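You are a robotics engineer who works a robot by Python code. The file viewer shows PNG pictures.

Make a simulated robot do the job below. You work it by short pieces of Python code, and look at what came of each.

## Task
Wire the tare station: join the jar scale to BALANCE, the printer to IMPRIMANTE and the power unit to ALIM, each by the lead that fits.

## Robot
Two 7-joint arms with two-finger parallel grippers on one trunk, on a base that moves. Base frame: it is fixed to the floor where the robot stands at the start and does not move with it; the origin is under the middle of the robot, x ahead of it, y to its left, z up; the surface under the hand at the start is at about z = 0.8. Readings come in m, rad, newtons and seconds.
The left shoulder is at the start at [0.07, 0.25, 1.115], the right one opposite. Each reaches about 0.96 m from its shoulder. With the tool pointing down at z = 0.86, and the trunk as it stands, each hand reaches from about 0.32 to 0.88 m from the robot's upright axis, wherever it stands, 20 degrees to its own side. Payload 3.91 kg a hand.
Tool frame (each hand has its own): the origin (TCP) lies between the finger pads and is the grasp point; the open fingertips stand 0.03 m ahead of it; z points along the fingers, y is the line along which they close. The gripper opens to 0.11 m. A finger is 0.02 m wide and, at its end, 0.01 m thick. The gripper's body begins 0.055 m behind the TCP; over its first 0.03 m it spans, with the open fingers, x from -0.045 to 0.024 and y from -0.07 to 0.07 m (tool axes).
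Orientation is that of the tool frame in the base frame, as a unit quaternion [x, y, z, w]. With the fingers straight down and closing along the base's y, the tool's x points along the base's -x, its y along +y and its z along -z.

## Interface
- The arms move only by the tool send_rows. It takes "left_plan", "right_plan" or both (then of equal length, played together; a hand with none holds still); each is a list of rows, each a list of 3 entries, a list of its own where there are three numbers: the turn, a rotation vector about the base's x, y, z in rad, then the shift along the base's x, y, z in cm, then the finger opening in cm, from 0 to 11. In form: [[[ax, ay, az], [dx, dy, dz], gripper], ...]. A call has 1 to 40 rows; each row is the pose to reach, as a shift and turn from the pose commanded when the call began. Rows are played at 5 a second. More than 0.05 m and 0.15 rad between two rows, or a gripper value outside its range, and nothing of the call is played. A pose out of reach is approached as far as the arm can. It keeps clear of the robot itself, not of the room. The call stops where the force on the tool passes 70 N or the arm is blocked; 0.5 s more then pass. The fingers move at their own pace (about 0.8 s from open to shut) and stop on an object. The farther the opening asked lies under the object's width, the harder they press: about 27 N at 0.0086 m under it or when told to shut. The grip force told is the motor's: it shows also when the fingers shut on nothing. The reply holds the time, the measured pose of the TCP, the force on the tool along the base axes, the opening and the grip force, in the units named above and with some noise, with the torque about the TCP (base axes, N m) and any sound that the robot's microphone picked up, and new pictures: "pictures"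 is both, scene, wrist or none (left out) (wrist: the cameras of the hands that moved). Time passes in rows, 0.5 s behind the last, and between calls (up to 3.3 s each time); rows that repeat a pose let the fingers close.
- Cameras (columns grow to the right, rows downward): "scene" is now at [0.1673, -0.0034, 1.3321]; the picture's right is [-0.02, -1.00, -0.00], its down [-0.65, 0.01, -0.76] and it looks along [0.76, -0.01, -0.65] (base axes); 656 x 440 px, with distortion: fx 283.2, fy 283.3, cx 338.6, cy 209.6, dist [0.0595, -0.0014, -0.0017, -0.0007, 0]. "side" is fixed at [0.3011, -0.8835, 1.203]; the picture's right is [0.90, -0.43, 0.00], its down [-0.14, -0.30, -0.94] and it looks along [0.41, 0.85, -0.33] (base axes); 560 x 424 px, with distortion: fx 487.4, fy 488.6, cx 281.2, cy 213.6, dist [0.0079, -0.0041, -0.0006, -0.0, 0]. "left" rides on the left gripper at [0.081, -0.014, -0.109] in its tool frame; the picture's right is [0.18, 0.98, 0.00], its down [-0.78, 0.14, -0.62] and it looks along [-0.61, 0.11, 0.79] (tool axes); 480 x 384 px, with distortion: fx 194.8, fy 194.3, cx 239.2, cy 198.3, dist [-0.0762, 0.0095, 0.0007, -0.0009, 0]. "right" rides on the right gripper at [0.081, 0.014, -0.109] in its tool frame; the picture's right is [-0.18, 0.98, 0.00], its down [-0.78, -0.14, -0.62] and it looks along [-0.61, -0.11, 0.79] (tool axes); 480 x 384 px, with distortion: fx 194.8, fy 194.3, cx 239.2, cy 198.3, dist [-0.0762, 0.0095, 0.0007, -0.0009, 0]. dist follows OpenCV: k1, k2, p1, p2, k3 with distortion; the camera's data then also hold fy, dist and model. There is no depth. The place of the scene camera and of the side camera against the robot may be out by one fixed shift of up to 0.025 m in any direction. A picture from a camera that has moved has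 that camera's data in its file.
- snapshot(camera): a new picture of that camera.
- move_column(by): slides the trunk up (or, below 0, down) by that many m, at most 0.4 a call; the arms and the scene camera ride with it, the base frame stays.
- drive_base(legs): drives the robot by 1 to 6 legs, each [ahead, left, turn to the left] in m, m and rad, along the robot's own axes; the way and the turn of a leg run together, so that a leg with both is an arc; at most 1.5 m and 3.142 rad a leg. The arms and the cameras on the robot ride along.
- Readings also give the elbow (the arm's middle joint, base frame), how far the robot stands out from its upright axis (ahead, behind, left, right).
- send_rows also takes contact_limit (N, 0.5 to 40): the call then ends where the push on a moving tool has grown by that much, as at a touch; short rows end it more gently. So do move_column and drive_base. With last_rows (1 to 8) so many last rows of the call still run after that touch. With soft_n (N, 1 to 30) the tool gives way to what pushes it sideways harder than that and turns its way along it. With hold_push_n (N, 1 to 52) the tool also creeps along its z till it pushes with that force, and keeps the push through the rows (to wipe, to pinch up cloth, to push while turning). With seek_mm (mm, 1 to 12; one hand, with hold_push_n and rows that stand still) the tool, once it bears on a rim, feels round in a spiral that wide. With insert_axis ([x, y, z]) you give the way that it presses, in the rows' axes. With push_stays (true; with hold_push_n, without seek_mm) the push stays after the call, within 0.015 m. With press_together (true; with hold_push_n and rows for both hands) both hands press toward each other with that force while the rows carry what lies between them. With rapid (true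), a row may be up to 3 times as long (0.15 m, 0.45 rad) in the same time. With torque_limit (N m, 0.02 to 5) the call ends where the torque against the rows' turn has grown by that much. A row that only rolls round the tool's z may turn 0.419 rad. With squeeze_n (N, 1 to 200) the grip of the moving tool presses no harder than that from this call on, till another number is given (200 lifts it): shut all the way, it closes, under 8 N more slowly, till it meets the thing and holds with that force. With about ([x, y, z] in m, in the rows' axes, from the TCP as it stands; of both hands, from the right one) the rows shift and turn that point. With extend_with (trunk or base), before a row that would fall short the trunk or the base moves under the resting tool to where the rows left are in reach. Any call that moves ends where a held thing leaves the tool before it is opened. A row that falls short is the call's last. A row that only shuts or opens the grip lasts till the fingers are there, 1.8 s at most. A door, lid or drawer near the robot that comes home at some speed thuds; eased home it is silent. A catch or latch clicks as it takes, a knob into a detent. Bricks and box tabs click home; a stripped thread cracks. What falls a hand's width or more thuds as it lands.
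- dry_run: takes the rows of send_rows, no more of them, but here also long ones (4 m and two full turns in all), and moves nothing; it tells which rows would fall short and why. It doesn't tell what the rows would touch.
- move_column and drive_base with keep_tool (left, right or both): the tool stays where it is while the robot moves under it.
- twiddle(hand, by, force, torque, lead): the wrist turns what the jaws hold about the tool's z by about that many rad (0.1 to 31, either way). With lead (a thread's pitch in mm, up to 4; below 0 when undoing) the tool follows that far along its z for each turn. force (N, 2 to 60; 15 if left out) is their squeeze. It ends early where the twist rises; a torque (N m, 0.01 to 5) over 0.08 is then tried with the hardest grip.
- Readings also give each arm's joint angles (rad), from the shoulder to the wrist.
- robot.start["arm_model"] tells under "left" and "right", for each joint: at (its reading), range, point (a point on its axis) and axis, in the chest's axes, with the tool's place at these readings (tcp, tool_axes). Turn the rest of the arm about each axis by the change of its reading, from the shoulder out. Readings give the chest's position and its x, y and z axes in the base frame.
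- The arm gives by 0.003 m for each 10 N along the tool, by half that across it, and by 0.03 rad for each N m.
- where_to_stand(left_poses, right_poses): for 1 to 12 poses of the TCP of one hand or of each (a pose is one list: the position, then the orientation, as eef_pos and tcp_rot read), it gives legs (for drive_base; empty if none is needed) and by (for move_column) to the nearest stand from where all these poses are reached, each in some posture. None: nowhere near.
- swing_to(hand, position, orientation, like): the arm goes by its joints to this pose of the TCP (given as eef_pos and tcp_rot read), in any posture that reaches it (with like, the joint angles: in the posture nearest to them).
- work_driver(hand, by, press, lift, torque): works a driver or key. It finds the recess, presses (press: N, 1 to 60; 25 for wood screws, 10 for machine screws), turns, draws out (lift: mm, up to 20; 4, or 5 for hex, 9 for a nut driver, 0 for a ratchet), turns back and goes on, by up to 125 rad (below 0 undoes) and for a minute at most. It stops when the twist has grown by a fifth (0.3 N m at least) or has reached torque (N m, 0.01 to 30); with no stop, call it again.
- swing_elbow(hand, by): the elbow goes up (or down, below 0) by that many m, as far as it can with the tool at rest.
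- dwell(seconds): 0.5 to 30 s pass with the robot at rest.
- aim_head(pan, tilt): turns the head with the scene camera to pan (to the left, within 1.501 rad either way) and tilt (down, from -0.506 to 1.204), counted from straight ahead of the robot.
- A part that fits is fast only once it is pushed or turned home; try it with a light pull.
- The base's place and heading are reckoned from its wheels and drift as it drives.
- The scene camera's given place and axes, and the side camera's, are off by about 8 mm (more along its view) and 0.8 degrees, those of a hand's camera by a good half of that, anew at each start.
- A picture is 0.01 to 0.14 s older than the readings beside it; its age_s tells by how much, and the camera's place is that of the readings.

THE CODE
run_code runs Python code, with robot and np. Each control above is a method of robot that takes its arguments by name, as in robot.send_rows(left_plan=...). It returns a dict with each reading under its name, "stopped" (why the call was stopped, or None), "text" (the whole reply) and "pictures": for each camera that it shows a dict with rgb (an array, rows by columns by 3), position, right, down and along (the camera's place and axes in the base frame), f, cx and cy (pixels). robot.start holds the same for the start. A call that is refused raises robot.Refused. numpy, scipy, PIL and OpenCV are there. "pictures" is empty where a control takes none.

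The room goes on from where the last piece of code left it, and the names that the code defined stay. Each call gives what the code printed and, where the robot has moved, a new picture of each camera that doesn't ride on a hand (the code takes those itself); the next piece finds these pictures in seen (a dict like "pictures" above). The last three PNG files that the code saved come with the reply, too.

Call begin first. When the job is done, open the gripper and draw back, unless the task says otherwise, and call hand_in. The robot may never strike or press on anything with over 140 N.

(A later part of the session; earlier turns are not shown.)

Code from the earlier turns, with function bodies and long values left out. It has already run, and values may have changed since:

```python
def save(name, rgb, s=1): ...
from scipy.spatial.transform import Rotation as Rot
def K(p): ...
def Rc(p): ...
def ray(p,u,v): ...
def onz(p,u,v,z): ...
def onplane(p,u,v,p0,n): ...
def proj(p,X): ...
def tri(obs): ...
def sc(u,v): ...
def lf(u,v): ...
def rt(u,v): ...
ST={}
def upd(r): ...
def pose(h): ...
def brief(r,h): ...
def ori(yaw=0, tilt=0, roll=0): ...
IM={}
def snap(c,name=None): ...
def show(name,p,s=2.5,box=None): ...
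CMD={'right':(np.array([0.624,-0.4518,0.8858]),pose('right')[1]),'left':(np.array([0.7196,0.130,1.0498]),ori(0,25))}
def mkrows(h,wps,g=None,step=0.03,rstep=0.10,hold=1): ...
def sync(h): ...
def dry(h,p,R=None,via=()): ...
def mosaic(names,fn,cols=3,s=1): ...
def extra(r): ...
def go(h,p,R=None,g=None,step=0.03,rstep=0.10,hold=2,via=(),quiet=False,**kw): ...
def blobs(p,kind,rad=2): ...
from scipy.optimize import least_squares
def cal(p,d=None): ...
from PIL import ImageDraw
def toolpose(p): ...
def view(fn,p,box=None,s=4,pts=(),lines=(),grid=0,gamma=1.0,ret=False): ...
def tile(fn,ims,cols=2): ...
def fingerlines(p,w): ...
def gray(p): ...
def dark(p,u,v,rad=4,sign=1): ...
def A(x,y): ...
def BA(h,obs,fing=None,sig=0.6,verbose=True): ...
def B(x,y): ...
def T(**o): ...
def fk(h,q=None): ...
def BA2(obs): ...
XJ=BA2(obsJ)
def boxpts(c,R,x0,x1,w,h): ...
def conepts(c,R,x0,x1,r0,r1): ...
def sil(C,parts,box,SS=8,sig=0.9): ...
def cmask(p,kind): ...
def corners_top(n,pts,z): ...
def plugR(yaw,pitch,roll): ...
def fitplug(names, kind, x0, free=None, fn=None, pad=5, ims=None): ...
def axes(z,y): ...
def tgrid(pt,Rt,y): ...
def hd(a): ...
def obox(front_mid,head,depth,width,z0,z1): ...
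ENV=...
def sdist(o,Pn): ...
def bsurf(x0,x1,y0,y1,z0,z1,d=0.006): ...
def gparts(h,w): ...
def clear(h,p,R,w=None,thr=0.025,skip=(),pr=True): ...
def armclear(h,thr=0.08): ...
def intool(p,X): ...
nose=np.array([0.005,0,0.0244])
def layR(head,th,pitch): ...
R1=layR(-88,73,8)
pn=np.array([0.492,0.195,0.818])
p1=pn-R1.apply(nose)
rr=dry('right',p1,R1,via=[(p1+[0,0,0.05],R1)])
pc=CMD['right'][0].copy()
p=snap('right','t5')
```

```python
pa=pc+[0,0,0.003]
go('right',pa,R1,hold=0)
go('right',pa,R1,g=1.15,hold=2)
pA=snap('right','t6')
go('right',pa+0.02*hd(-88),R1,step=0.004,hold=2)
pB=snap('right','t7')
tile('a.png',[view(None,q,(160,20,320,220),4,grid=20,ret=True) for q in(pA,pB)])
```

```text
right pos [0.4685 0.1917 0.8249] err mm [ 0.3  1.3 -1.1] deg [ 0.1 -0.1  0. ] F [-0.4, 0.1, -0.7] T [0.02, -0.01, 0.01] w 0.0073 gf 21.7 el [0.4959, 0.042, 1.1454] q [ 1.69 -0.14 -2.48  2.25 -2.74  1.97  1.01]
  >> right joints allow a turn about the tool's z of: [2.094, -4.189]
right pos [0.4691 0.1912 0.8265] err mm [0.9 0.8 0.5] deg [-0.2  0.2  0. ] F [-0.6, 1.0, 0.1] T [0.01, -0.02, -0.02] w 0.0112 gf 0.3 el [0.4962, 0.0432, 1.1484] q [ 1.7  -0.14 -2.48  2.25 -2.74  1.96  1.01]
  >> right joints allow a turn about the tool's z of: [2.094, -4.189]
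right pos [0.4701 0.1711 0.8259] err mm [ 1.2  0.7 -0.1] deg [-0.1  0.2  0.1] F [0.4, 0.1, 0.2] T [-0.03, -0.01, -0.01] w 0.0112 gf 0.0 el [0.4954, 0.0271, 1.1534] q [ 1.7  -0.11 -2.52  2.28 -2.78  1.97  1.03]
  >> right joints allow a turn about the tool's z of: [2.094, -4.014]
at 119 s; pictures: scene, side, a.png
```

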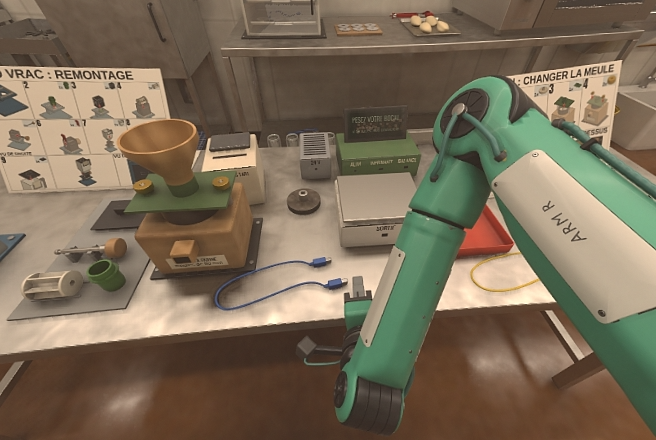

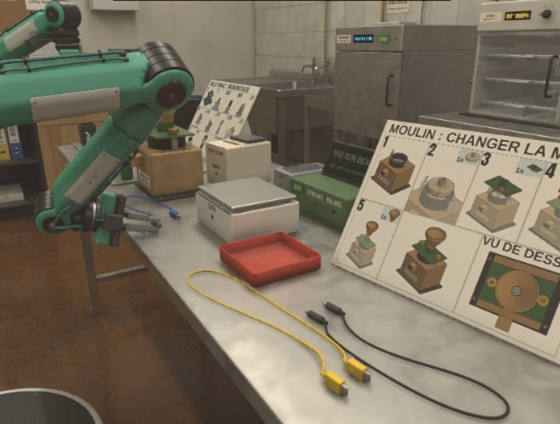

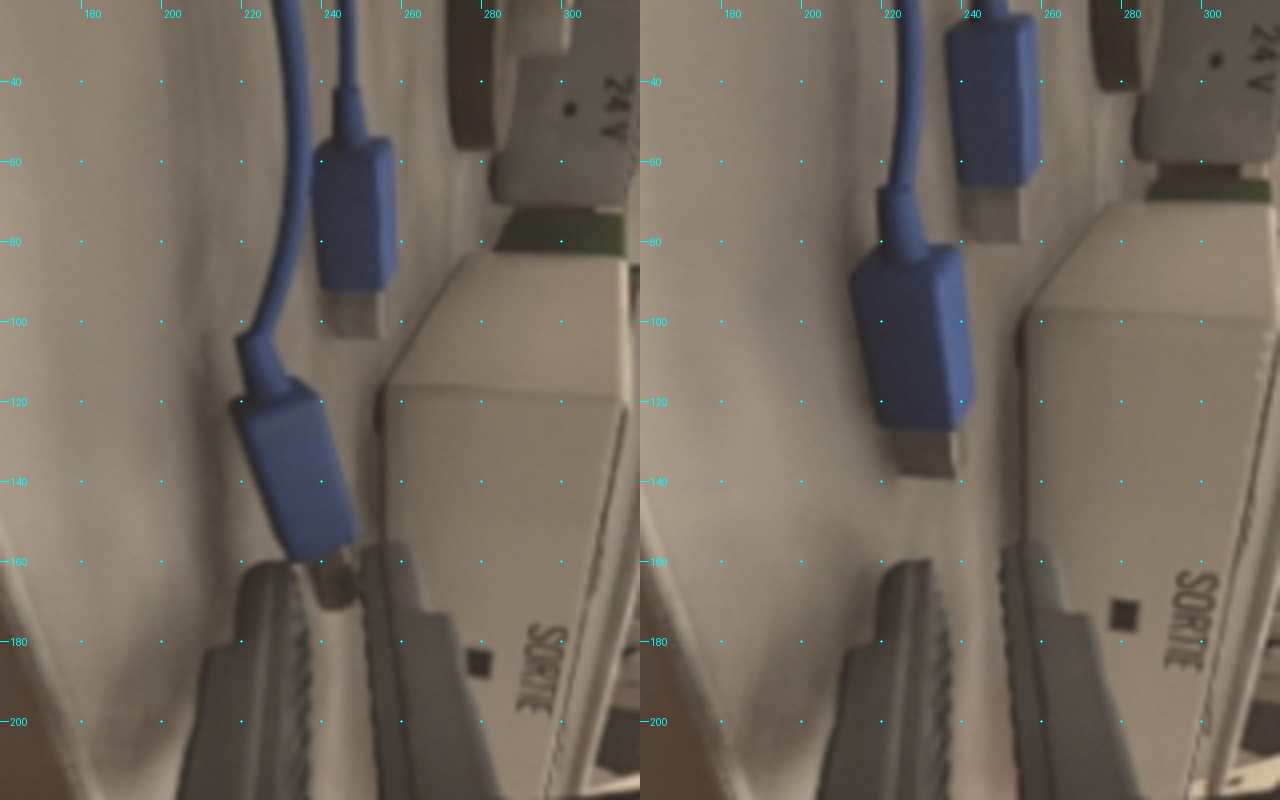

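```python
pc=CMD['right'][0]
go('right',pc+[0,-0.01,0.07],R1); 
go('right',[0.52,0.10,0.98],ori(-60,0),rstep=0.07,g=3.0); armclear('right')
go('right',[0.54,-0.02,1.02],ori(0,15),g=11); armclear('right')
r=upd(robot.move_column(by=0.10)); extra(r); sync('left'); sync('right')
r=upd(robot.drive_base(legs=[[0.0,-0.11,0.0]])); extra(r); sync('left'); sync('right'); print(ST['robot x, y, heading'],pose('left')[0],pose('right')[0],ST['right_joint angles'],ST['chest position'])
C=cal(IM['Lc4']); n=hd(5.1)
cs=np.array([onplane(C,185+(x+.5)/20-.5,28+(y+.5)/20-.5,XJ['SORT'],n) for x,y in[(190,185),(497,220),(465,362),(152,325)]])
print('SORTIE hole w,h',np.linalg.norm(cs[1]-cs[0]),np.linalg.norm(cs[2]-cs[1]),cs)
```

```text
right pos [0.4683 0.1626 0.897 ] err mm [-0.6  2.2  1. ] deg [-0.   0.1 -0.1] F [-0.5, -0.7, -0.2] T [0.01, 0.01, 0.01] w 0.0112 gf 0.1 el [0.4744, 0.0342, 1.2429] q [ 1.93 -0.13 -2.46  2.42 -2.62  1.9   1.09]
  >> right joints allow a turn about the tool's z of: [2.094, -4.363]
right pos [0.5194 0.1015 0.9798] err mm [-0.6  1.5 -0.2] deg [-0.1 -0.2 -0.4] F [0.6, 0.1, 0.2] T [-0.01, 0.02, 0.01] w 0.0306 gf 0.1 el [0.3972, -0.2249, 1.3075] q [ 2.17  0.55 -2.13  2.04 -1.19  1.18 -0.82]
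  >> right joints allow a turn about the tool's z of: [4.014, -2.269]
arm []
right pos [ 0.5407 -0.019   1.0199] err mm [ 0.7  1.  -0.1] deg [ 0.  -0.1 -0.1] F [-0.8, 0.6, 1.3] T [0.0, 0.0, 0.02] w 0.1102 gf 0.1 el [0.3101, -0.3363, 1.2698] q [ 2.27  0.92 -2.13  2.17 -1.47  1.26 -1.97]
  >> right joints allow a turn about the tool's z of: [5.061, -1.047]
arm []
[0.0323, 0.1063, 0.01] [0.3881 0.532  1.1905] [ 0.5427 -0.1297  1.1203] [2.271, 0.918, -2.136, 2.168, -1.468, 1.255, -1.972] [0.0356, 0.1109, 1.2155]
SORTIE hole w,h 0.013788921743140758 0.00980498457927547 [[0.6093 0.0959 0.8352]
 [0.6081 0.1096 0.835 ]
 [0.6081 0.1098 0.8448]
 [0.6093 0.096  0.8449]]
at 131 s; pictures: scene, side
```

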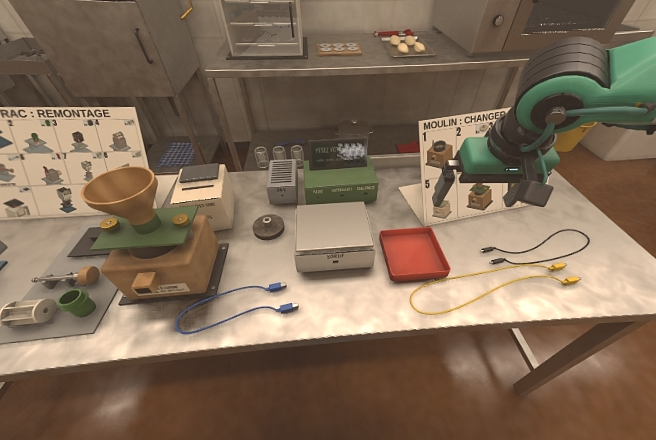

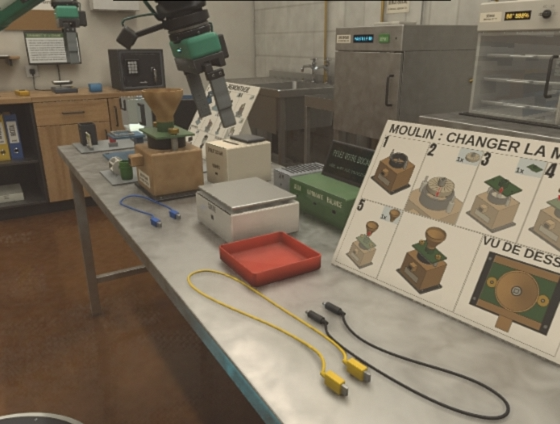

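```python
r=upd(robot.drive_base(legs=[[0.09,0.0,0.0]])); extra(r); sync('left'); sync('right'); print(ST['robot x, y, heading'],pose('left')[0],pose('right')[0])
go('left',[0.52,0.40,1.17],ori(-20,0))
r=upd(robot.swing_elbow(hand='left',by=0.12)); extra(r); sync('left'); print(ST['left_elbow'],ST['left_joint angles'])
go('right',[0.60,0.10,0.98],ori(0,35),hold=4); snap('right','Re0'); armclear('right')
go('right',[0.77,0.12,1.0],ori(5,30),hold=4); snap('right','Re1'); armclear('right')
PORTS=['ALIM','IMPR','BAL','P24','DON','SORT']
MAP={k:XJ[k].copy() for k in PORTS+['burr']}
def portpatches(names,keys=PORTS,fn='a.png',half=14):
    ims=[];found={}
    for n in names:
        for k in keys:
            C=cal(IM[n]); 
            if (MAP[k]-C['position'])@C['along']<0.03: continue
            u,v=proj(C,MAP[k])
            if not(half<u<480-half and half<v<235): continue
            dist=np.linalg.norm(MAP[k]-C['position']); rad=int(np.clip((0.005 if k in('ALIM','P24') else 0.010)*195/dist*1.2+2,4,13))
            try: uv=dark(IM[n],u,v,rad)
            except Exception: uv=(u,v)
            if not np.all(np.isfinite(uv)): uv=(u,v)
            found[(k,n)]=uv
            x0,y0=round(u)-half,round(v)-half
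            I=view(None,IM[n],(x0,y0,x0+2*half,y0+2*half),7,ret=True,gamma=0.6); D=ImageDraw.Draw(I); D.text((2,2),k+' '+n+str(np.round(np.array(uv)-(u,v),1)))
            for (a,b),c in(((u,v),(255,0,0)),(uv,(0,255,0))):
                a=(a-x0+.5)*7;b=(b-y0+.5)*7; D.ellipse([a-3,b-3,a+3,b+3],fill=c)
            ims.append(I)
    tile(fn,ims,6); return found
F=portpatches(['Re0','Re1'])
```

```text
[0.1226, 0.1106, 0.006] [0.482  0.5333 1.1893] [ 0.6344 -0.128   1.1194]
left pos [0.5175 0.3992 1.1707] err mm [-2.5 -0.8  0.7] deg [ 0.   0.1 -0. ] F [0.1, 0.1, 0.4] T [0.01, 0.0, -0.01] w 0.11 gf 0.1 el [0.3557, 0.7226, 1.2672] q [ 1.84  1.16 -1.39  2.28  1.94 -1.82  0.82]
  >> left joints allow a turn about the tool's z of: [3.84, -2.269]
[0.3026, 0.7033, 1.3889] [2.613, 1.059, -2.286, 2.285, 2.066, -1.473, 0.665]
right pos [0.5988 0.1031 0.9811] err mm [-1.2  3.1  1.1] deg [-0.4 -0.2  0. ] F [0.4, -0.5, 0.2] T [0.0, 0.0, 0.03] w 0.1102 gf 0.0 el [0.5709, -0.199, 1.3383] q [ 1.92  0.2  -2.11  2.2  -2.15  1.29 -0.98]
  >> right joints allow a turn about the tool's z of: [4.712, -2.443]
arm []
right pos [0.77   0.1205 1.0015] err mm [0.  0.5 1.5] deg [-0.3 -0.3  0. ] F [-0.2, -0.2, 0.0] T [-0.03, 0.0, 0.02] w 0.1102 gf 0.1 el [0.5719, -0.2061, 1.332] q [ 1.9   0.22 -2.1   1.7  -1.88  1.01 -1.6 ]
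  >> right joints allow a turn about the tool's z of: [5.411, -1.396]
arm []
at 141 s; pictures: scene, side, a.png
```

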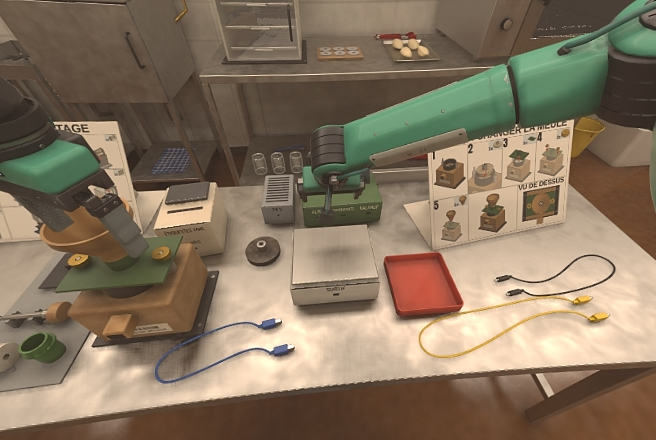

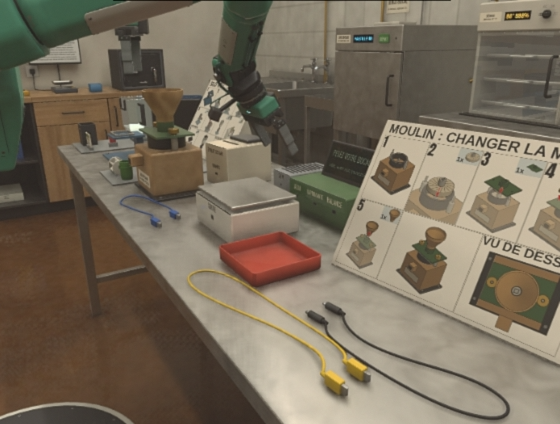

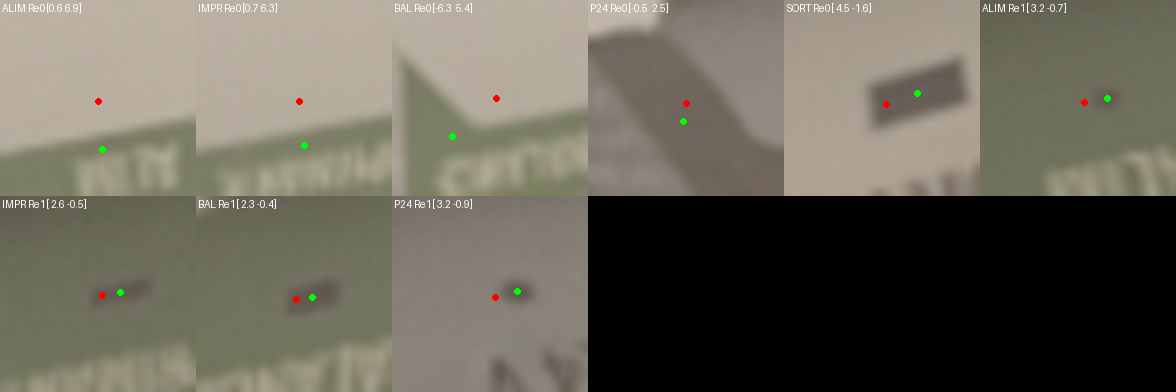

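```python
def register(F,use,dz=False,apply=True):
    c0=np.mean([MAP[k] for k,_ in use],0)
    def tf(x,X): return Rot.from_euler('z',x[2]).apply(X-c0)+c0+[x[0],x[1],x[3]]
    def f(x): return np.r_[np.concatenate([proj(cal(IM[n]),tf(x,MAP[k]))-F[(k,n)] for k,n in use])/0.4,x[2]/0.01,x[3]/(0.002 if dz else 1e-5)]
    s=least_squares(f,np.zeros(4),x_scale=0.001); print('shift mm',s.x[[0,1,3]]*1000,'deg',np.degrees(s.x[2]),'res',(s.fun[:-2]*0.4).round(1))
    if apply:
        for k in MAP: MAP[k]=tf(s.x,MAP[k])
        for k,o in ENV.items():
            c=tf(s.x,o[1]); c[2]=o[1][2]
            ENV[k]=('box',c,Rot.from_euler('z',s.x[2])*o[2],o[3]) if o[0]=='box' else ('cone',c)+o[2:]
        for k in HEAD: HEAD[k]+=np.degrees(s.x[2])
HEAD={'ALIM':6.5,'IMPR':6.5,'BAL':6.5,'P24':5.,'DON':12.,'SORT':5.1}
register(F,[('SORT','Re0'),('ALIM','Re1'),('IMPR','Re1'),('BAL','Re1'),('P24','Re1')])
print(MAP)
go('right',[0.62,-0.12,1.05],ori(0,0),g=2.8)
R1=ori(-75,0); p1=np.array([0.51,0.21,0.93]); clear('left',p1,R1,0.026)
go('left',p1,R1,g=2.6,via=[([0.50,0.25,1.12],ori(-60,0))],hold=4); armclear('left')
p=snap('left','t8'); view('a.png',p,(140,20,360,220),5,grid=20)
```

```text
shift mm [-0.7156  4.3525  0.0001] deg -0.03354971856630185 res [-0.2 -0.  -0.1 -0.   0.3 -0.2  0.3 -0.3 -0.2  0.3]
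{'ALIM': array([0.8521, 0.1622, 0.8404]), 'IMPR': array([0.8604, 0.0877, 0.8409]), 'BAL': array([0.8689, 0.0134, 0.8411]), 'P24': array([0.8611, 0.2756, 0.8403]), 'DON': array([0.7402, 0.47  , 0.8408]), 'SORT': array([0.608 , 0.1074, 0.8398]), 'burr': array([0.7552, 0.3049, 0.8397])}
right pos [ 0.6206 -0.1195  1.0512] err mm [0.6 0.5 1.2] deg [-0.3  0.   0.2] F [1.0, 1.1, 0.2] T [0.02, 0.01, 0.0] w 0.0278 gf 0.0 el [0.4371, -0.4271, 1.3452] q [ 2.1   0.85 -2.14  2.08 -1.35  1.28 -2.04]
  >> right joints allow a turn about the tool's z of: [5.061, -0.873]
clear []
left pos [0.5115 0.21   0.9287] err mm [ 1.5  0.  -1.3] deg [-0.3  0.2  0.1] F [0.4, -1.0, -0.4] T [0.02, -0.01, 0.02] w 0.0261 gf 0.0 el [0.5415, 0.5233, 1.3204] q [ 1.89  0.45 -2.2   2.27  1.48 -1.01  0.43]
  >> left joints allow a turn about the tool's z of: [3.316, -2.618]
arm []
at 148 s; pictures: scene, side, a.png
```

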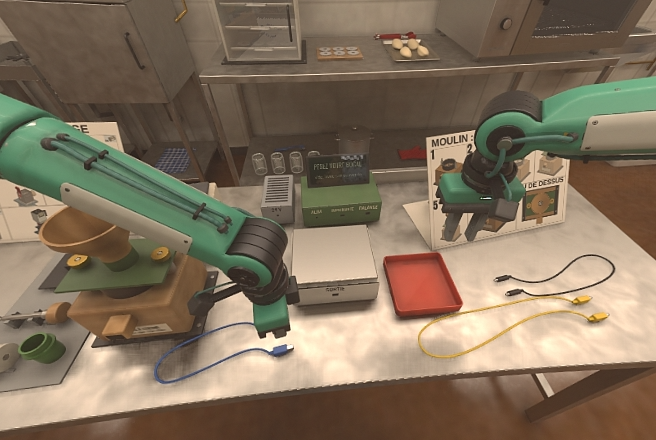

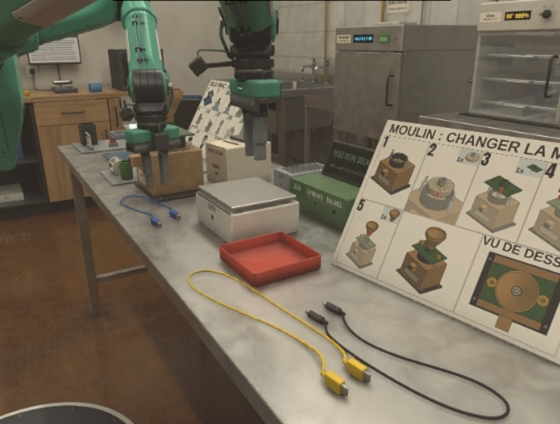

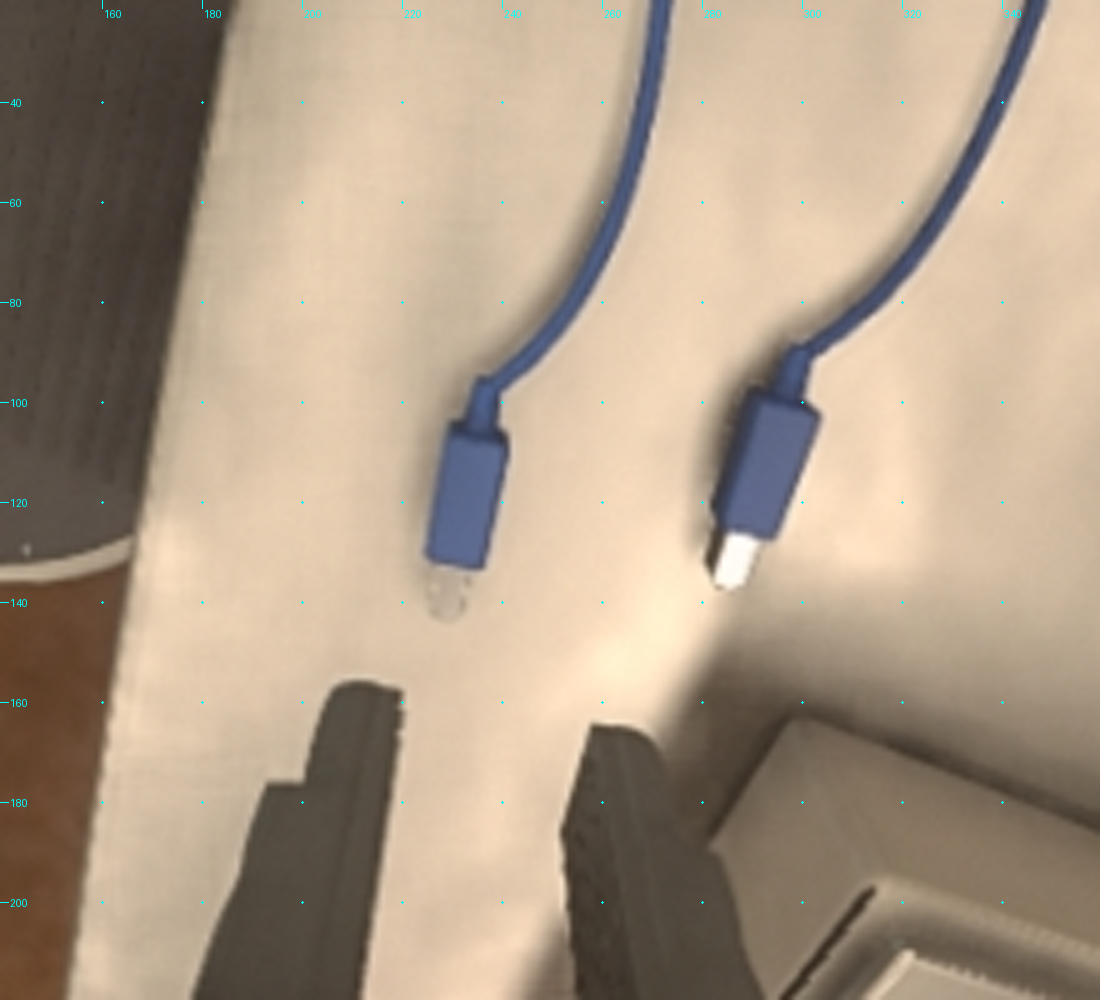

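```python
def armclear(h,thr=0.08,pr=True):
    pts,_=fk(h); out=[]
    for nm,a,b,ra,rb in(('upper',pts[1],pts[3],0.07,0.07),('fore',pts[3],pts[4],0.07,0.052),('fore2',pts[4],pts[5],0.052,0.045)):
        t=np.linspace(0,1,25); Pn=a+np.outer(t,b-a); r=ra+(rb-ra)*t
        for e,o in ENV.items():
            d_=(sdist(o,Pn)-r).min()
            if d_<thr: out.append((round(d_*1000),nm,e))
    out.sort()
    if pr: print('arm',h,out)
    return out[0][0] if out else 999
def safe(h,p,R=None,seg=0.05,rseg=0.3,minc=20,**kw):
    p0,R0=CMD[h]; R=R0 if R is None else R; p=np.array(p,float); rv=(R*R0.inv()).as_rotvec()
    n=max(1,int(np.ceil(max(np.linalg.norm(p-p0)/seg,np.linalg.norm(rv)/rseg))))
    for i in range(1,n+1):
        t=i/n; last=i==n
        r=go(h,p0+(p-p0)*t,Rot.from_rotvec(rv*t)*R0,hold=3 if last else 0,quiet=not last,**kw)
        c=armclear(h,pr=last)
        if c<minc or r['stopped']: armclear(h); raise RuntimeError('stop: clearance %s %s'%(c,r['stopped']))
    return r
def extra(r):
    for l in r['text'].split('\n'):
        if not any(l.startswith(k) for k in ('time_s','left_','right_','trunk travel','robot x','stands out','chest ','head pan')) and 'joints allow' not in l: print('  >>',l)
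def topplug(p,front,rear,z,L):
    f=onz(cal(p),*front,z); r_=onz(cal(p),*rear,z); a=(f-r_); print('len',np.linalg.norm(a)); a/=np.linalg.norm(a)
    c=(f+r_)/2; hdg=np.degrees(np.arctan2(a[1],a[0])); print('centre',c,'head',hdg); return c,hdg
c,hg=topplug(IM['t8'],(289,126),(297,101),0.815,0.0275)
topplug(IM['t8'],(230.3,132.7),(235.5,106.5),0.815,0.0275)
pg=np.array([c[0],c[1],0.833])+0.0255*hd(hg); Rg=ori(hg)
clear('left',pg,Rg,0.026)
safe('left',pg+[0,0,0.03],Rg)
p=snap('left','t9'); view('a.png',p,(160,60,320,200),6,grid=20,lines=fingerlines(p,0.026))
```

```text
len 0.025924771405212994
centre [0.5542 0.2515 0.815 ] head -73.72434371660502
len 0.028082569362209417
centre [0.5011 0.2177 0.815 ] head -76.19319312094642
clear [(-2, 'motor', 'scale'), (3, 'fing', 'table'), (8, 'rail', 'scale'), (18, 'hous', 'scale'), (21, 'fing', 'scale')]
left pos [0.5619 0.227  0.862 ] err mm [ 0.6 -0.  -1. ] deg [-0.1  0.1 -0.1] F [-0.6, -0.1, 0.5] T [-0.02, -0.02, 0.03] w 0.0261 gf 0.0 el [0.545, 0.54, 1.253] q [ 1.71  0.5  -2.21  2.08  1.38 -1.01  0.3 ]
arm left [(32, 'fore2', 'funnel'), (45, 'fore', 'funnel')]
at 150 s; pictures: scene, side, a.png
```

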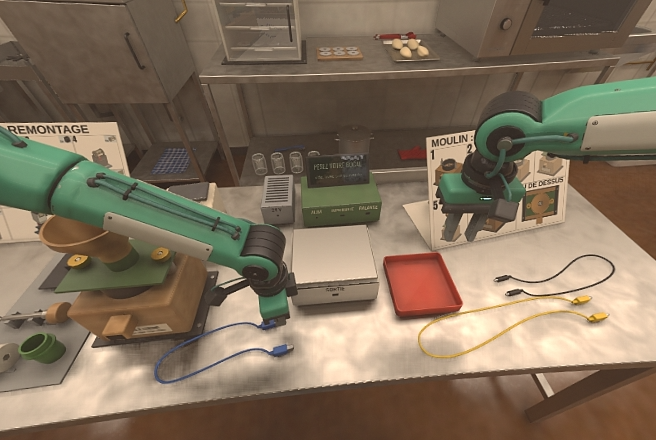

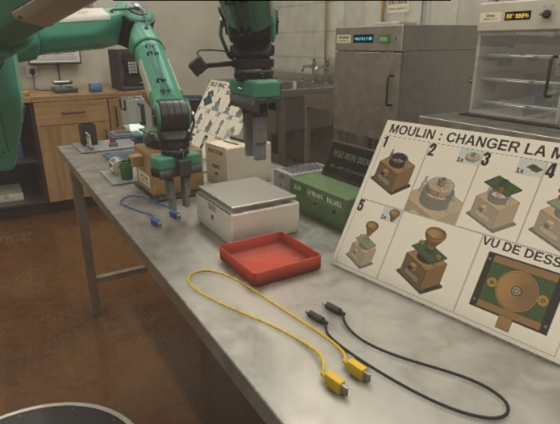

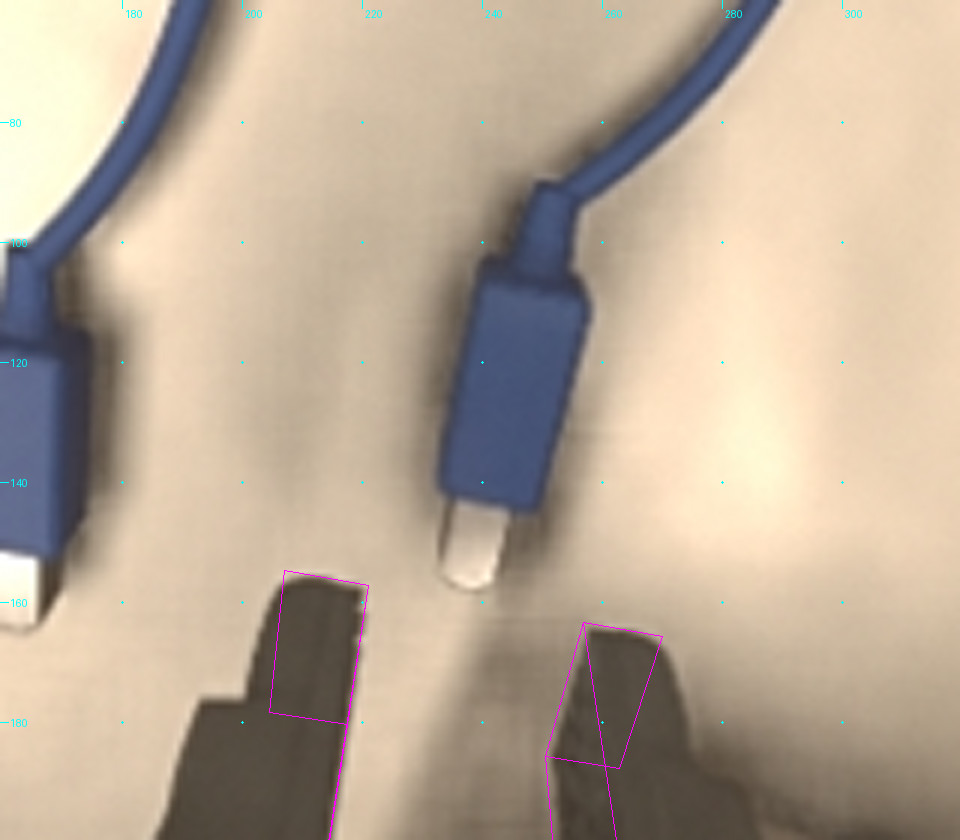

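```python
r=upd(robot.swing_elbow(hand='left',by=0.04)); extra(r); sync('left'); print(ST['left_elbow'],ST['left_joint angles']); armclear('left')
c,hg=topplug(IM['t9'],(240.8,143.7),(249.3,107),0.815,0.0275)
Rg=ori(hg,4); nose_t=np.array([0.0048,0,0.0245])
pn=np.array([c[0],c[1],0.8075])+(0.0137+0.0068)*hd(hg); pg=pn-Rg.apply(nose_t); print(pg)
clear('left',pg,Rg,0.026)
safe('left',pg+[0,0,0.010],Rg,minc=12)
r=go('left',pg,Rg,step=0.003,contact_limit=3); armclear('left')
p=snap('left','t10'); view('a.png',p,(160,60,320,200),6,grid=20)
```

```text
[0.5545, 0.5105, 1.2976] [1.82, 0.407, -2.351, 2.082, 1.433, -0.867, 0.335]
arm left [(59, 'fore2', 'funnel'), (76, 'fore', 'funnel')]
len 0.027478768015865296
centre [0.5551 0.2539 0.815 ] head -74.77981778440798
[0.5613 0.2311 0.8323]
clear [(0, 'motor', 'scale'), (2, 'fing', 'table'), (16, 'rail', 'scale'), (24, 'hous', 'scale'), (25, 'fing', 'scale')]
left pos [0.561  0.2314 0.8421] err mm [-0.3  0.3 -0.2] deg [-0.2 -0.1  0.4] F [0.5, -0.4, 0.1] T [-0.01, -0.01, 0.0] w 0.0261 gf 0.2 el [0.5488, 0.5362, 1.2616] q [ 1.75  0.48 -2.33  2.09  1.32 -0.84  0.34]
arm left [(28, 'fore2', 'funnel'), (46, 'fore', 'funnel')]
left pos [0.5622 0.23   0.8315] err mm [ 0.9 -1.1 -0.8] deg [-0.2 -0.   0.3] F [0.1, 0.5, 0.6] T [0.02, 0.0, -0.01] w 0.0261 gf 0.1 el [0.5415, 0.5555, 1.2223] q [ 1.63  0.54 -2.22  2.07  1.26 -0.94  0.3 ]
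arm left [(2, 'fore2', 'funnel'), (15, 'fore', 'funnel'), (67, 'upper', 'funnel'), (72, 'fore2', 'gplate')]
at 153 s; pictures: scene, side, a.png
```

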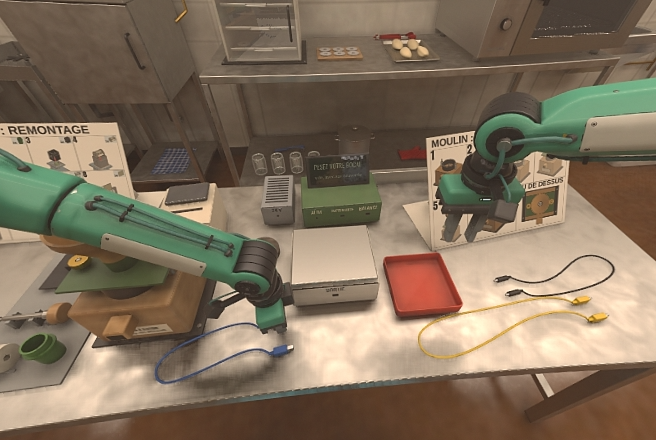

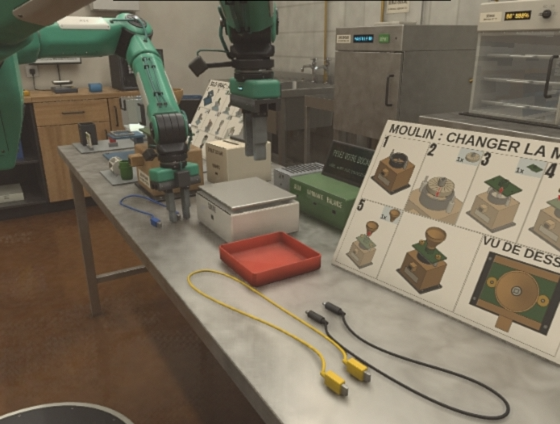

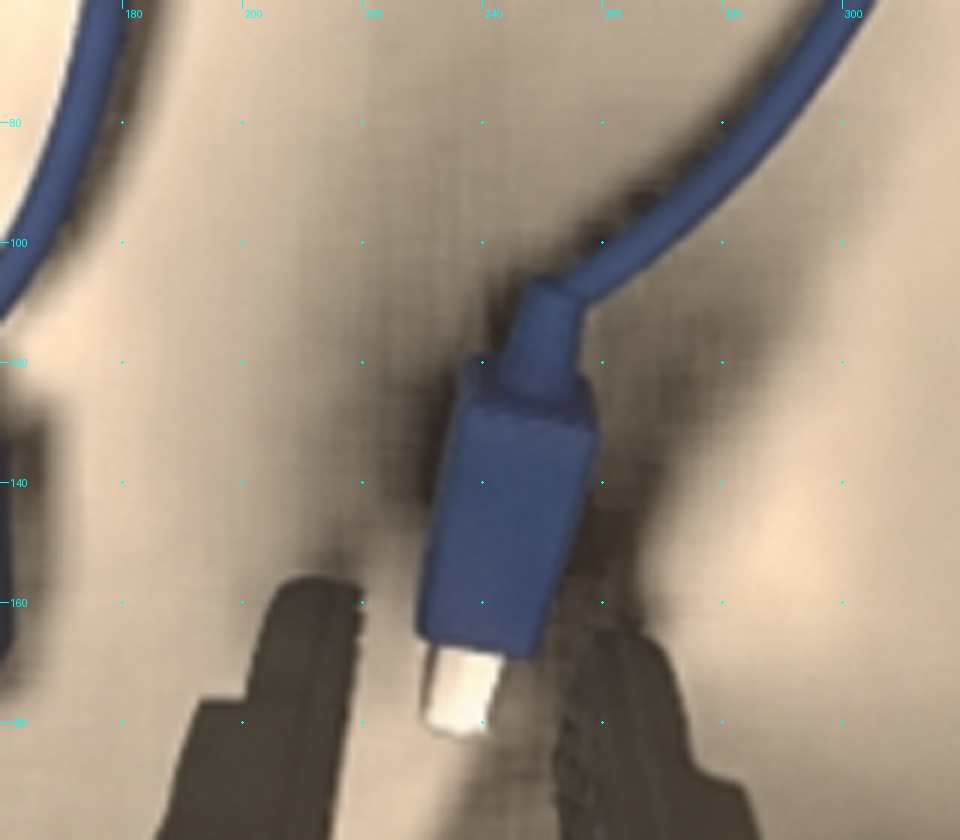

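```python
r=upd(robot.swing_elbow(hand='left',by=0.06)); extra(r); armclear('left')
go('left',CMD['left'][0]+[0,0,0.006],hold=0); armclear('left')
r=upd(robot.move_column(by=0.12,keep_tool='left')); extra(r); sync('left'); sync('right'); print(ST['left_elbow'],ST['left_joint angles'],pose('left')[0],pose('right')[0]); armclear('left')
p=snap('left','t11'); view('a.png',p,(160,60,320,200),6,grid=20)
```

```text
arm left [(35, 'fore2', 'funnel'), (54, 'fore', 'funnel')]
left pos [0.5612 0.2296 0.8375] err mm [-0.1 -1.5 -0.8] deg [-0.1 -0.3  0.3] F [0.1, -0.7, -0.1] T [0.03, -0.02, 0.0] w 0.0261 gf 0.1 el [0.5493, 0.5172, 1.2782] q [ 1.78  0.43 -2.4   2.08  1.32 -0.77  0.37]
arm left [(36, 'fore2', 'funnel'), (55, 'fore', 'funnel')]
[0.5669, 0.4928, 1.3013] [1.525, 0.36, -2.442, 1.869, 1.117, -0.689, 0.435] [0.5617 0.2298 0.8375] [ 0.6201 -0.1188  1.1709]
arm left [(50, 'fore2', 'funnel'), (72, 'fore', 'funnel')]
at 157 s; pictures: scene, side, a.png
```

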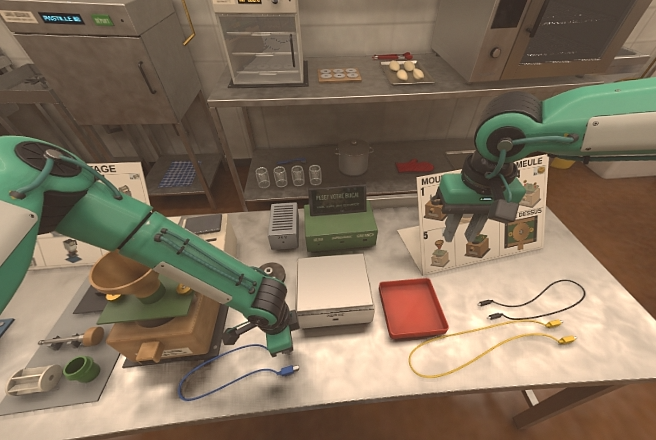

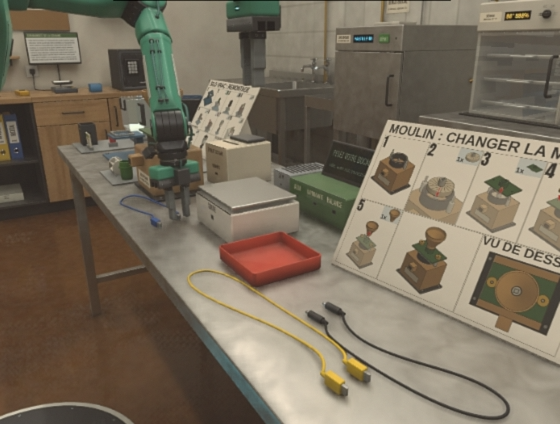

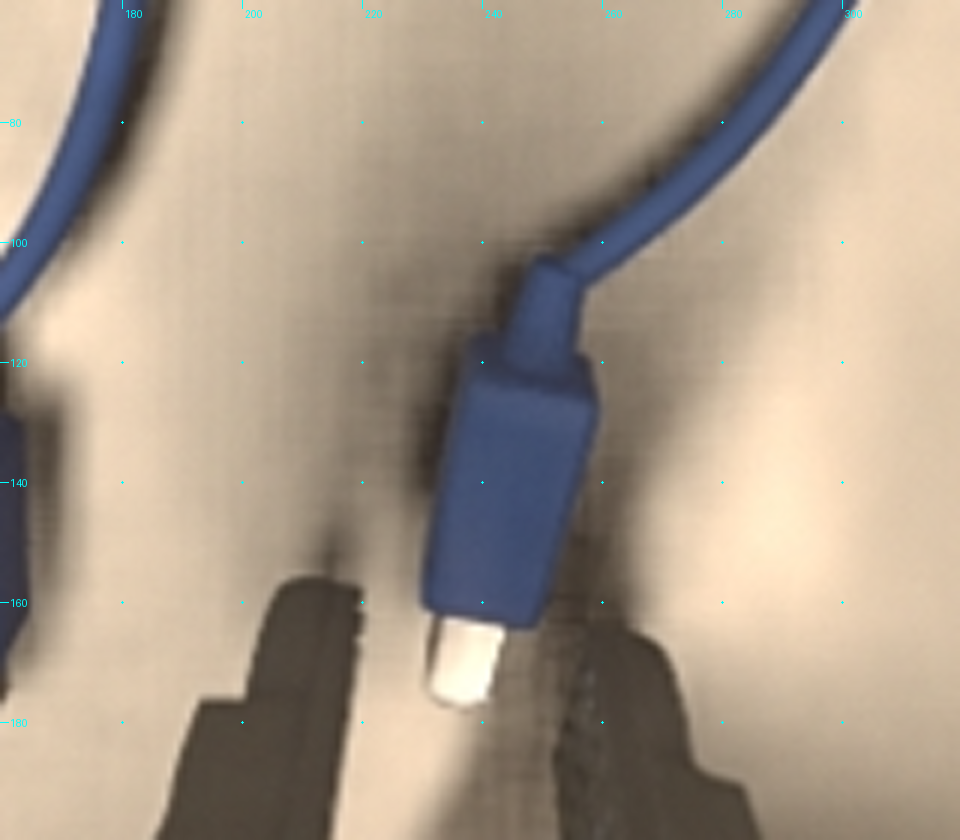

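```python
p=IM['t11']; f=onz(cal(p),239.8,162.8,0.815); print(f,intool(p,f-[0,0,0.0075])*1000)
pg=f-[0,0,0.0075]-Rg.apply([0.0122,0,0.0245]); print(pg)
go('left',pg,Rg,hold=0); armclear('left')
go('left',pg,Rg,g=0.0,hold=2,squeeze_n=22); armclear('left')
p=snap('left','t12')
go('left',[0.545,0.215,0.92],Rg,step=0.02,hold=0,via=[(pg+[0,0,0.03],Rg)]); armclear('left')
p2=snap('left','t13')
tile('a.png',[view(None,q,(180,60,300,200),5,grid=20,ret=True) for q in(p,p2)])
```

```text
[0.558  0.2406 0.815 ] [13.3956 -0.1101 28.3762]
[0.5608 0.2305 0.8328]
left pos [0.5616 0.2305 0.8328] err mm [ 0.8 -0.   0. ] deg [-0.1 -0.1 -0. ] F [0.0, 1.3, 0.2] T [-0.02, -0.01, 0.0] w 0.0261 gf 0.0 el [0.5638, 0.4985, 1.2962] q [ 1.51  0.38 -2.42  1.87  1.12 -0.71  0.41]
arm left [(43, 'fore2', 'funnel'), (63, 'fore', 'funnel')]
left pos [0.5615 0.2303 0.8332] err mm [ 0.7 -0.2  0.4] deg [-0.1  0.2 -0. ] F [0.6, -0.9, -0.4] T [0.02, -0.01, -0.01] w 0.007 gf 22.0 el [0.5641, 0.5004, 1.2959] q [ 1.51  0.37 -2.42  1.87  1.12 -0.71  0.4 ]
arm left [(43, 'fore2', 'funnel'), (63, 'fore', 'funnel')]
left pos [0.5437 0.2158 0.9207] err mm [-1.3  0.8  0.7] deg [-0.   0.1 -0. ] F [0.2, 0.0, -0.3] T [0.02, 0.01, 0.0] w 0.007 gf 21.8 el [0.5381, 0.5527, 1.2942] q [ 1.49  0.53 -2.14  2.06  1.16 -1.01  0.34]
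arm left [(73, 'fore2', 'funnel')]
at 161 s; pictures: scene, side, a.png
```

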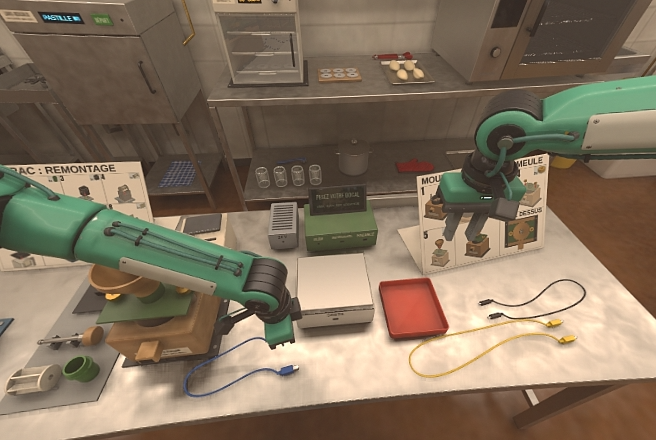

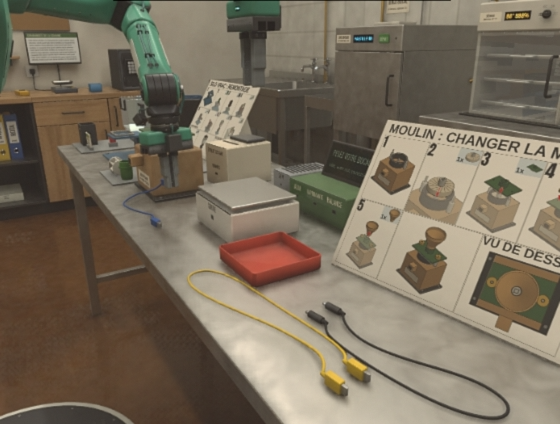

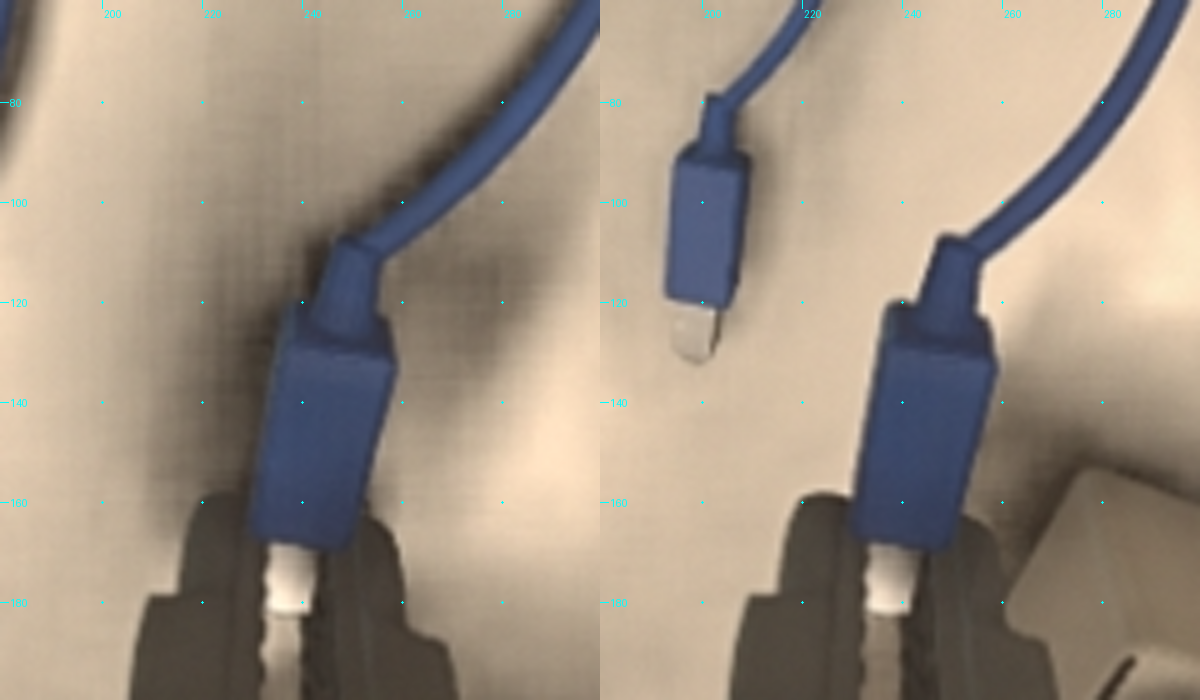

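```python
def RZ(a): return Rot.from_euler('z',a,degrees=True)
def RX(a): return Rot.from_euler('x',a,degrees=True)
def RY(a): return Rot.from_euler('y',a,degrees=True)
pt,Rt=toolpose(IM['t12'])
cP=f-0.0137*hd(hg)-[0,0,0.0075]; RP=RZ(hg)*RX(90)
tA=Rt.inv().apply(cP-pt); tA[1]=0; RA=Rt.inv()*RP; print('plug in A',tA*1000)
def tool_for(c,Rp,t,Rrel):
    R=Rp*Rrel.inv(); return np.array(c)-R.apply(t),R
cH=np.array([0.555,0.11,0.965]); RH=RX(42)
pA,RAt=tool_for(cH,RH,tA,RA); clear('left',pA,RAt,0.007)
dry('left',pA,RAt)
RB=ori(0,15).inv(); tB=np.array([0.0,0,0.0225])+RB.apply([0.004,0,0])
pB,RBt=tool_for(cH,RH,tB,RB); clear('right',pB,RBt,0.028)
from scipy.spatial import cKDTree
def handgap(pL,RL,wL,pR,RR,wR):
    a={k:RL.apply(v)+pL for k,v in gparts('left',wL).items()}; b={k:RR.apply(v)+pR for k,v in gparts('right',wR).items()}; out=[]
    for k,v in a.items():
        t=cKDTree(v)
        for k2,v2 in b.items():
            d_=t.query(v2)[0].min()
            if d_<0.04: out.append((round(d_*1000),k,k2))
    print('hands',sorted(out))
handgap(pA,RAt,0.007,pB,RBt,0.028); handgap(pA,RAt,0.022,pB,RBt,0.015)
safe('left',pA,RAt,minc=30)
```

```text
plug in A [25.5706  0.     23.8419]
clear []
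every row is in reach
clear []
hands [(6, 'fing', 'fing'), (14, 'rail', 'rail'), (27, 'hous', 'rail'), (28, 'rail', 'hous'), (30, 'hous', 'hous')]
hands [(9, 'fing', 'fing'), (14, 'rail', 'rail'), (27, 'hous', 'rail'), (28, 'rail', 'hous'), (30, 'hous', 'hous')]
left pos [0.5795 0.1306 0.9809] err mm [ 0.7  1.6 -1.2] deg [-0.2 -0.  -0.4] F [0.4, 0.0, 0.4] T [-0.06, -0.01, -0.05] w 0.007 gf 21.6 el [0.4725, 0.6181, 1.2161] q [ 1.19  0.74 -1.76  2.02  1.3  -0.47  1.26]
arm left [(23, 'fore2', 'funnel'), (37, 'fore', 'funnel')]
arm left [(23, 'fore2', 'funnel'), (37, 'fore', 'funnel')]
Traceback (most recent call last):
  File "code41", line 25, in <module>
    safe('left',pA,RAt,minc=30)
    ~~~~^^^^^^^^^^^^^^^^^^^^^^^
  File "code37", line 19, in safe
    if c<minc or r['stopped']: armclear(h); raise RuntimeError('stop: clearance %s %s'%(c,r['stopped']))
                                            ^^^^^^^^^^^^^^^^^^^^^^^^^^^^^^^^^^^^^^^^^^^^^^^^^^^^^^^^^^^^
RuntimeError: stop: clearance 23 None
at 167 s; pictures: scene, side
```

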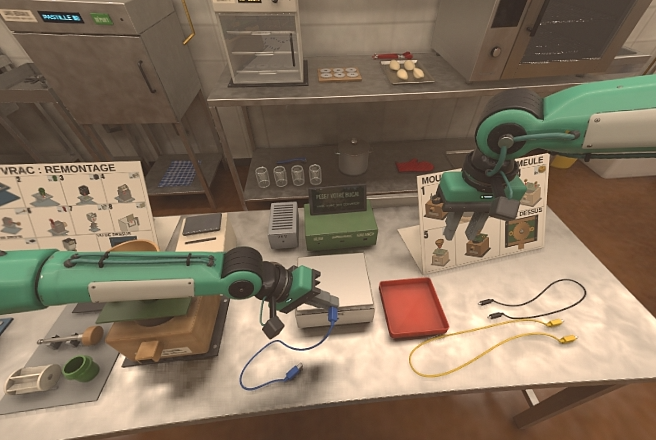

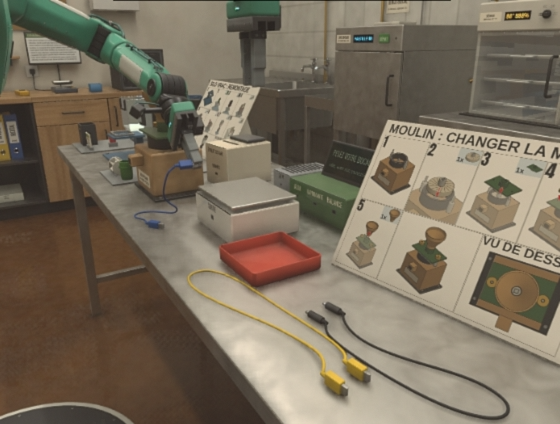

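```python
r=upd(robot.swing_elbow(hand='left',by=0.05)); extra(r); armclear('left'); print(pose('left')[0]-CMD['left'][0])
zB=RBt.apply([0,0,1.])
dry('right',pB,RBt,via=[(pB-0.08*zB,RBt)])
go('right',pB-0.14*zB,RBt); armclear('right')
go('right',pB-0.04*zB,RBt,hold=4); armclear('right'); armclear('left')
p=snap('right','h1'); q=snap('left','h1L')
def pluglines(c,R,L=0.0275,W=0.015,H=0.013,nl=0.012,nw=0.0117,nh=0.008):
    E=[(0,1),(0,2),(1,3),(2,3),(4,5),(4,6),(5,7),(6,7),(0,4),(1,5),(2,6),(3,7)]; out=[]
    for Bp in (boxpts(c,R,-L/2,L/2,W,H),boxpts(c,R,L/2,L/2+nl,nw,nh)): out+=[[Bp[a],Bp[b]] for a,b in E]
    return out
ptA,RtA=toolpose(q); cN=ptA+RtA.apply(tA); RN=RtA*RA
tile('a.png',[view(None,p,(180,60,320,200),5,grid=20,ret=True),view(None,p,(180,60,320,200),5,ret=True,lines=pluglines(cN,RN)),view(None,q,(180,60,320,200),5,ret=True,lines=pluglines(cN,RN))])
```

```text
arm left [(42, 'fore2', 'funnel'), (67, 'fore', 'funnel')]
[ 0.0006  0.0017 -0.0009]
every row is in reach
right pos [0.511  0.0038 1.0834] err mm [ 2.1 -1.2  1.8] deg [ 0.3  0.1 -0.1] F [-0.3, 0.0, -0.4] T [-0.04, 0.0, 0.0] w 0.0278 gf 0.1 el [0.4199, -0.4724, 1.3272] q [ 1.58  1.03 -2.03  2.48 -2.35  0.59 -1.26]
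arm right []
right pos [0.5345 0.0677 1.0107] err mm [-0.3 -1.9  0.8] deg [ 0.2  0.1 -0.1] F [-0.3, 0.0, 0.4] T [-0.03, 0.0, 0.03] w 0.0278 gf 0.1 el [0.48, -0.4103, 1.2599] q [ 1.34  0.79 -1.96  2.3  -2.59  0.63 -1.09]
arm right []
arm left [(43, 'fore2', 'funnel'), (70, 'fore', 'funnel')]
at 173 s; pictures: scene, side, a.png
```

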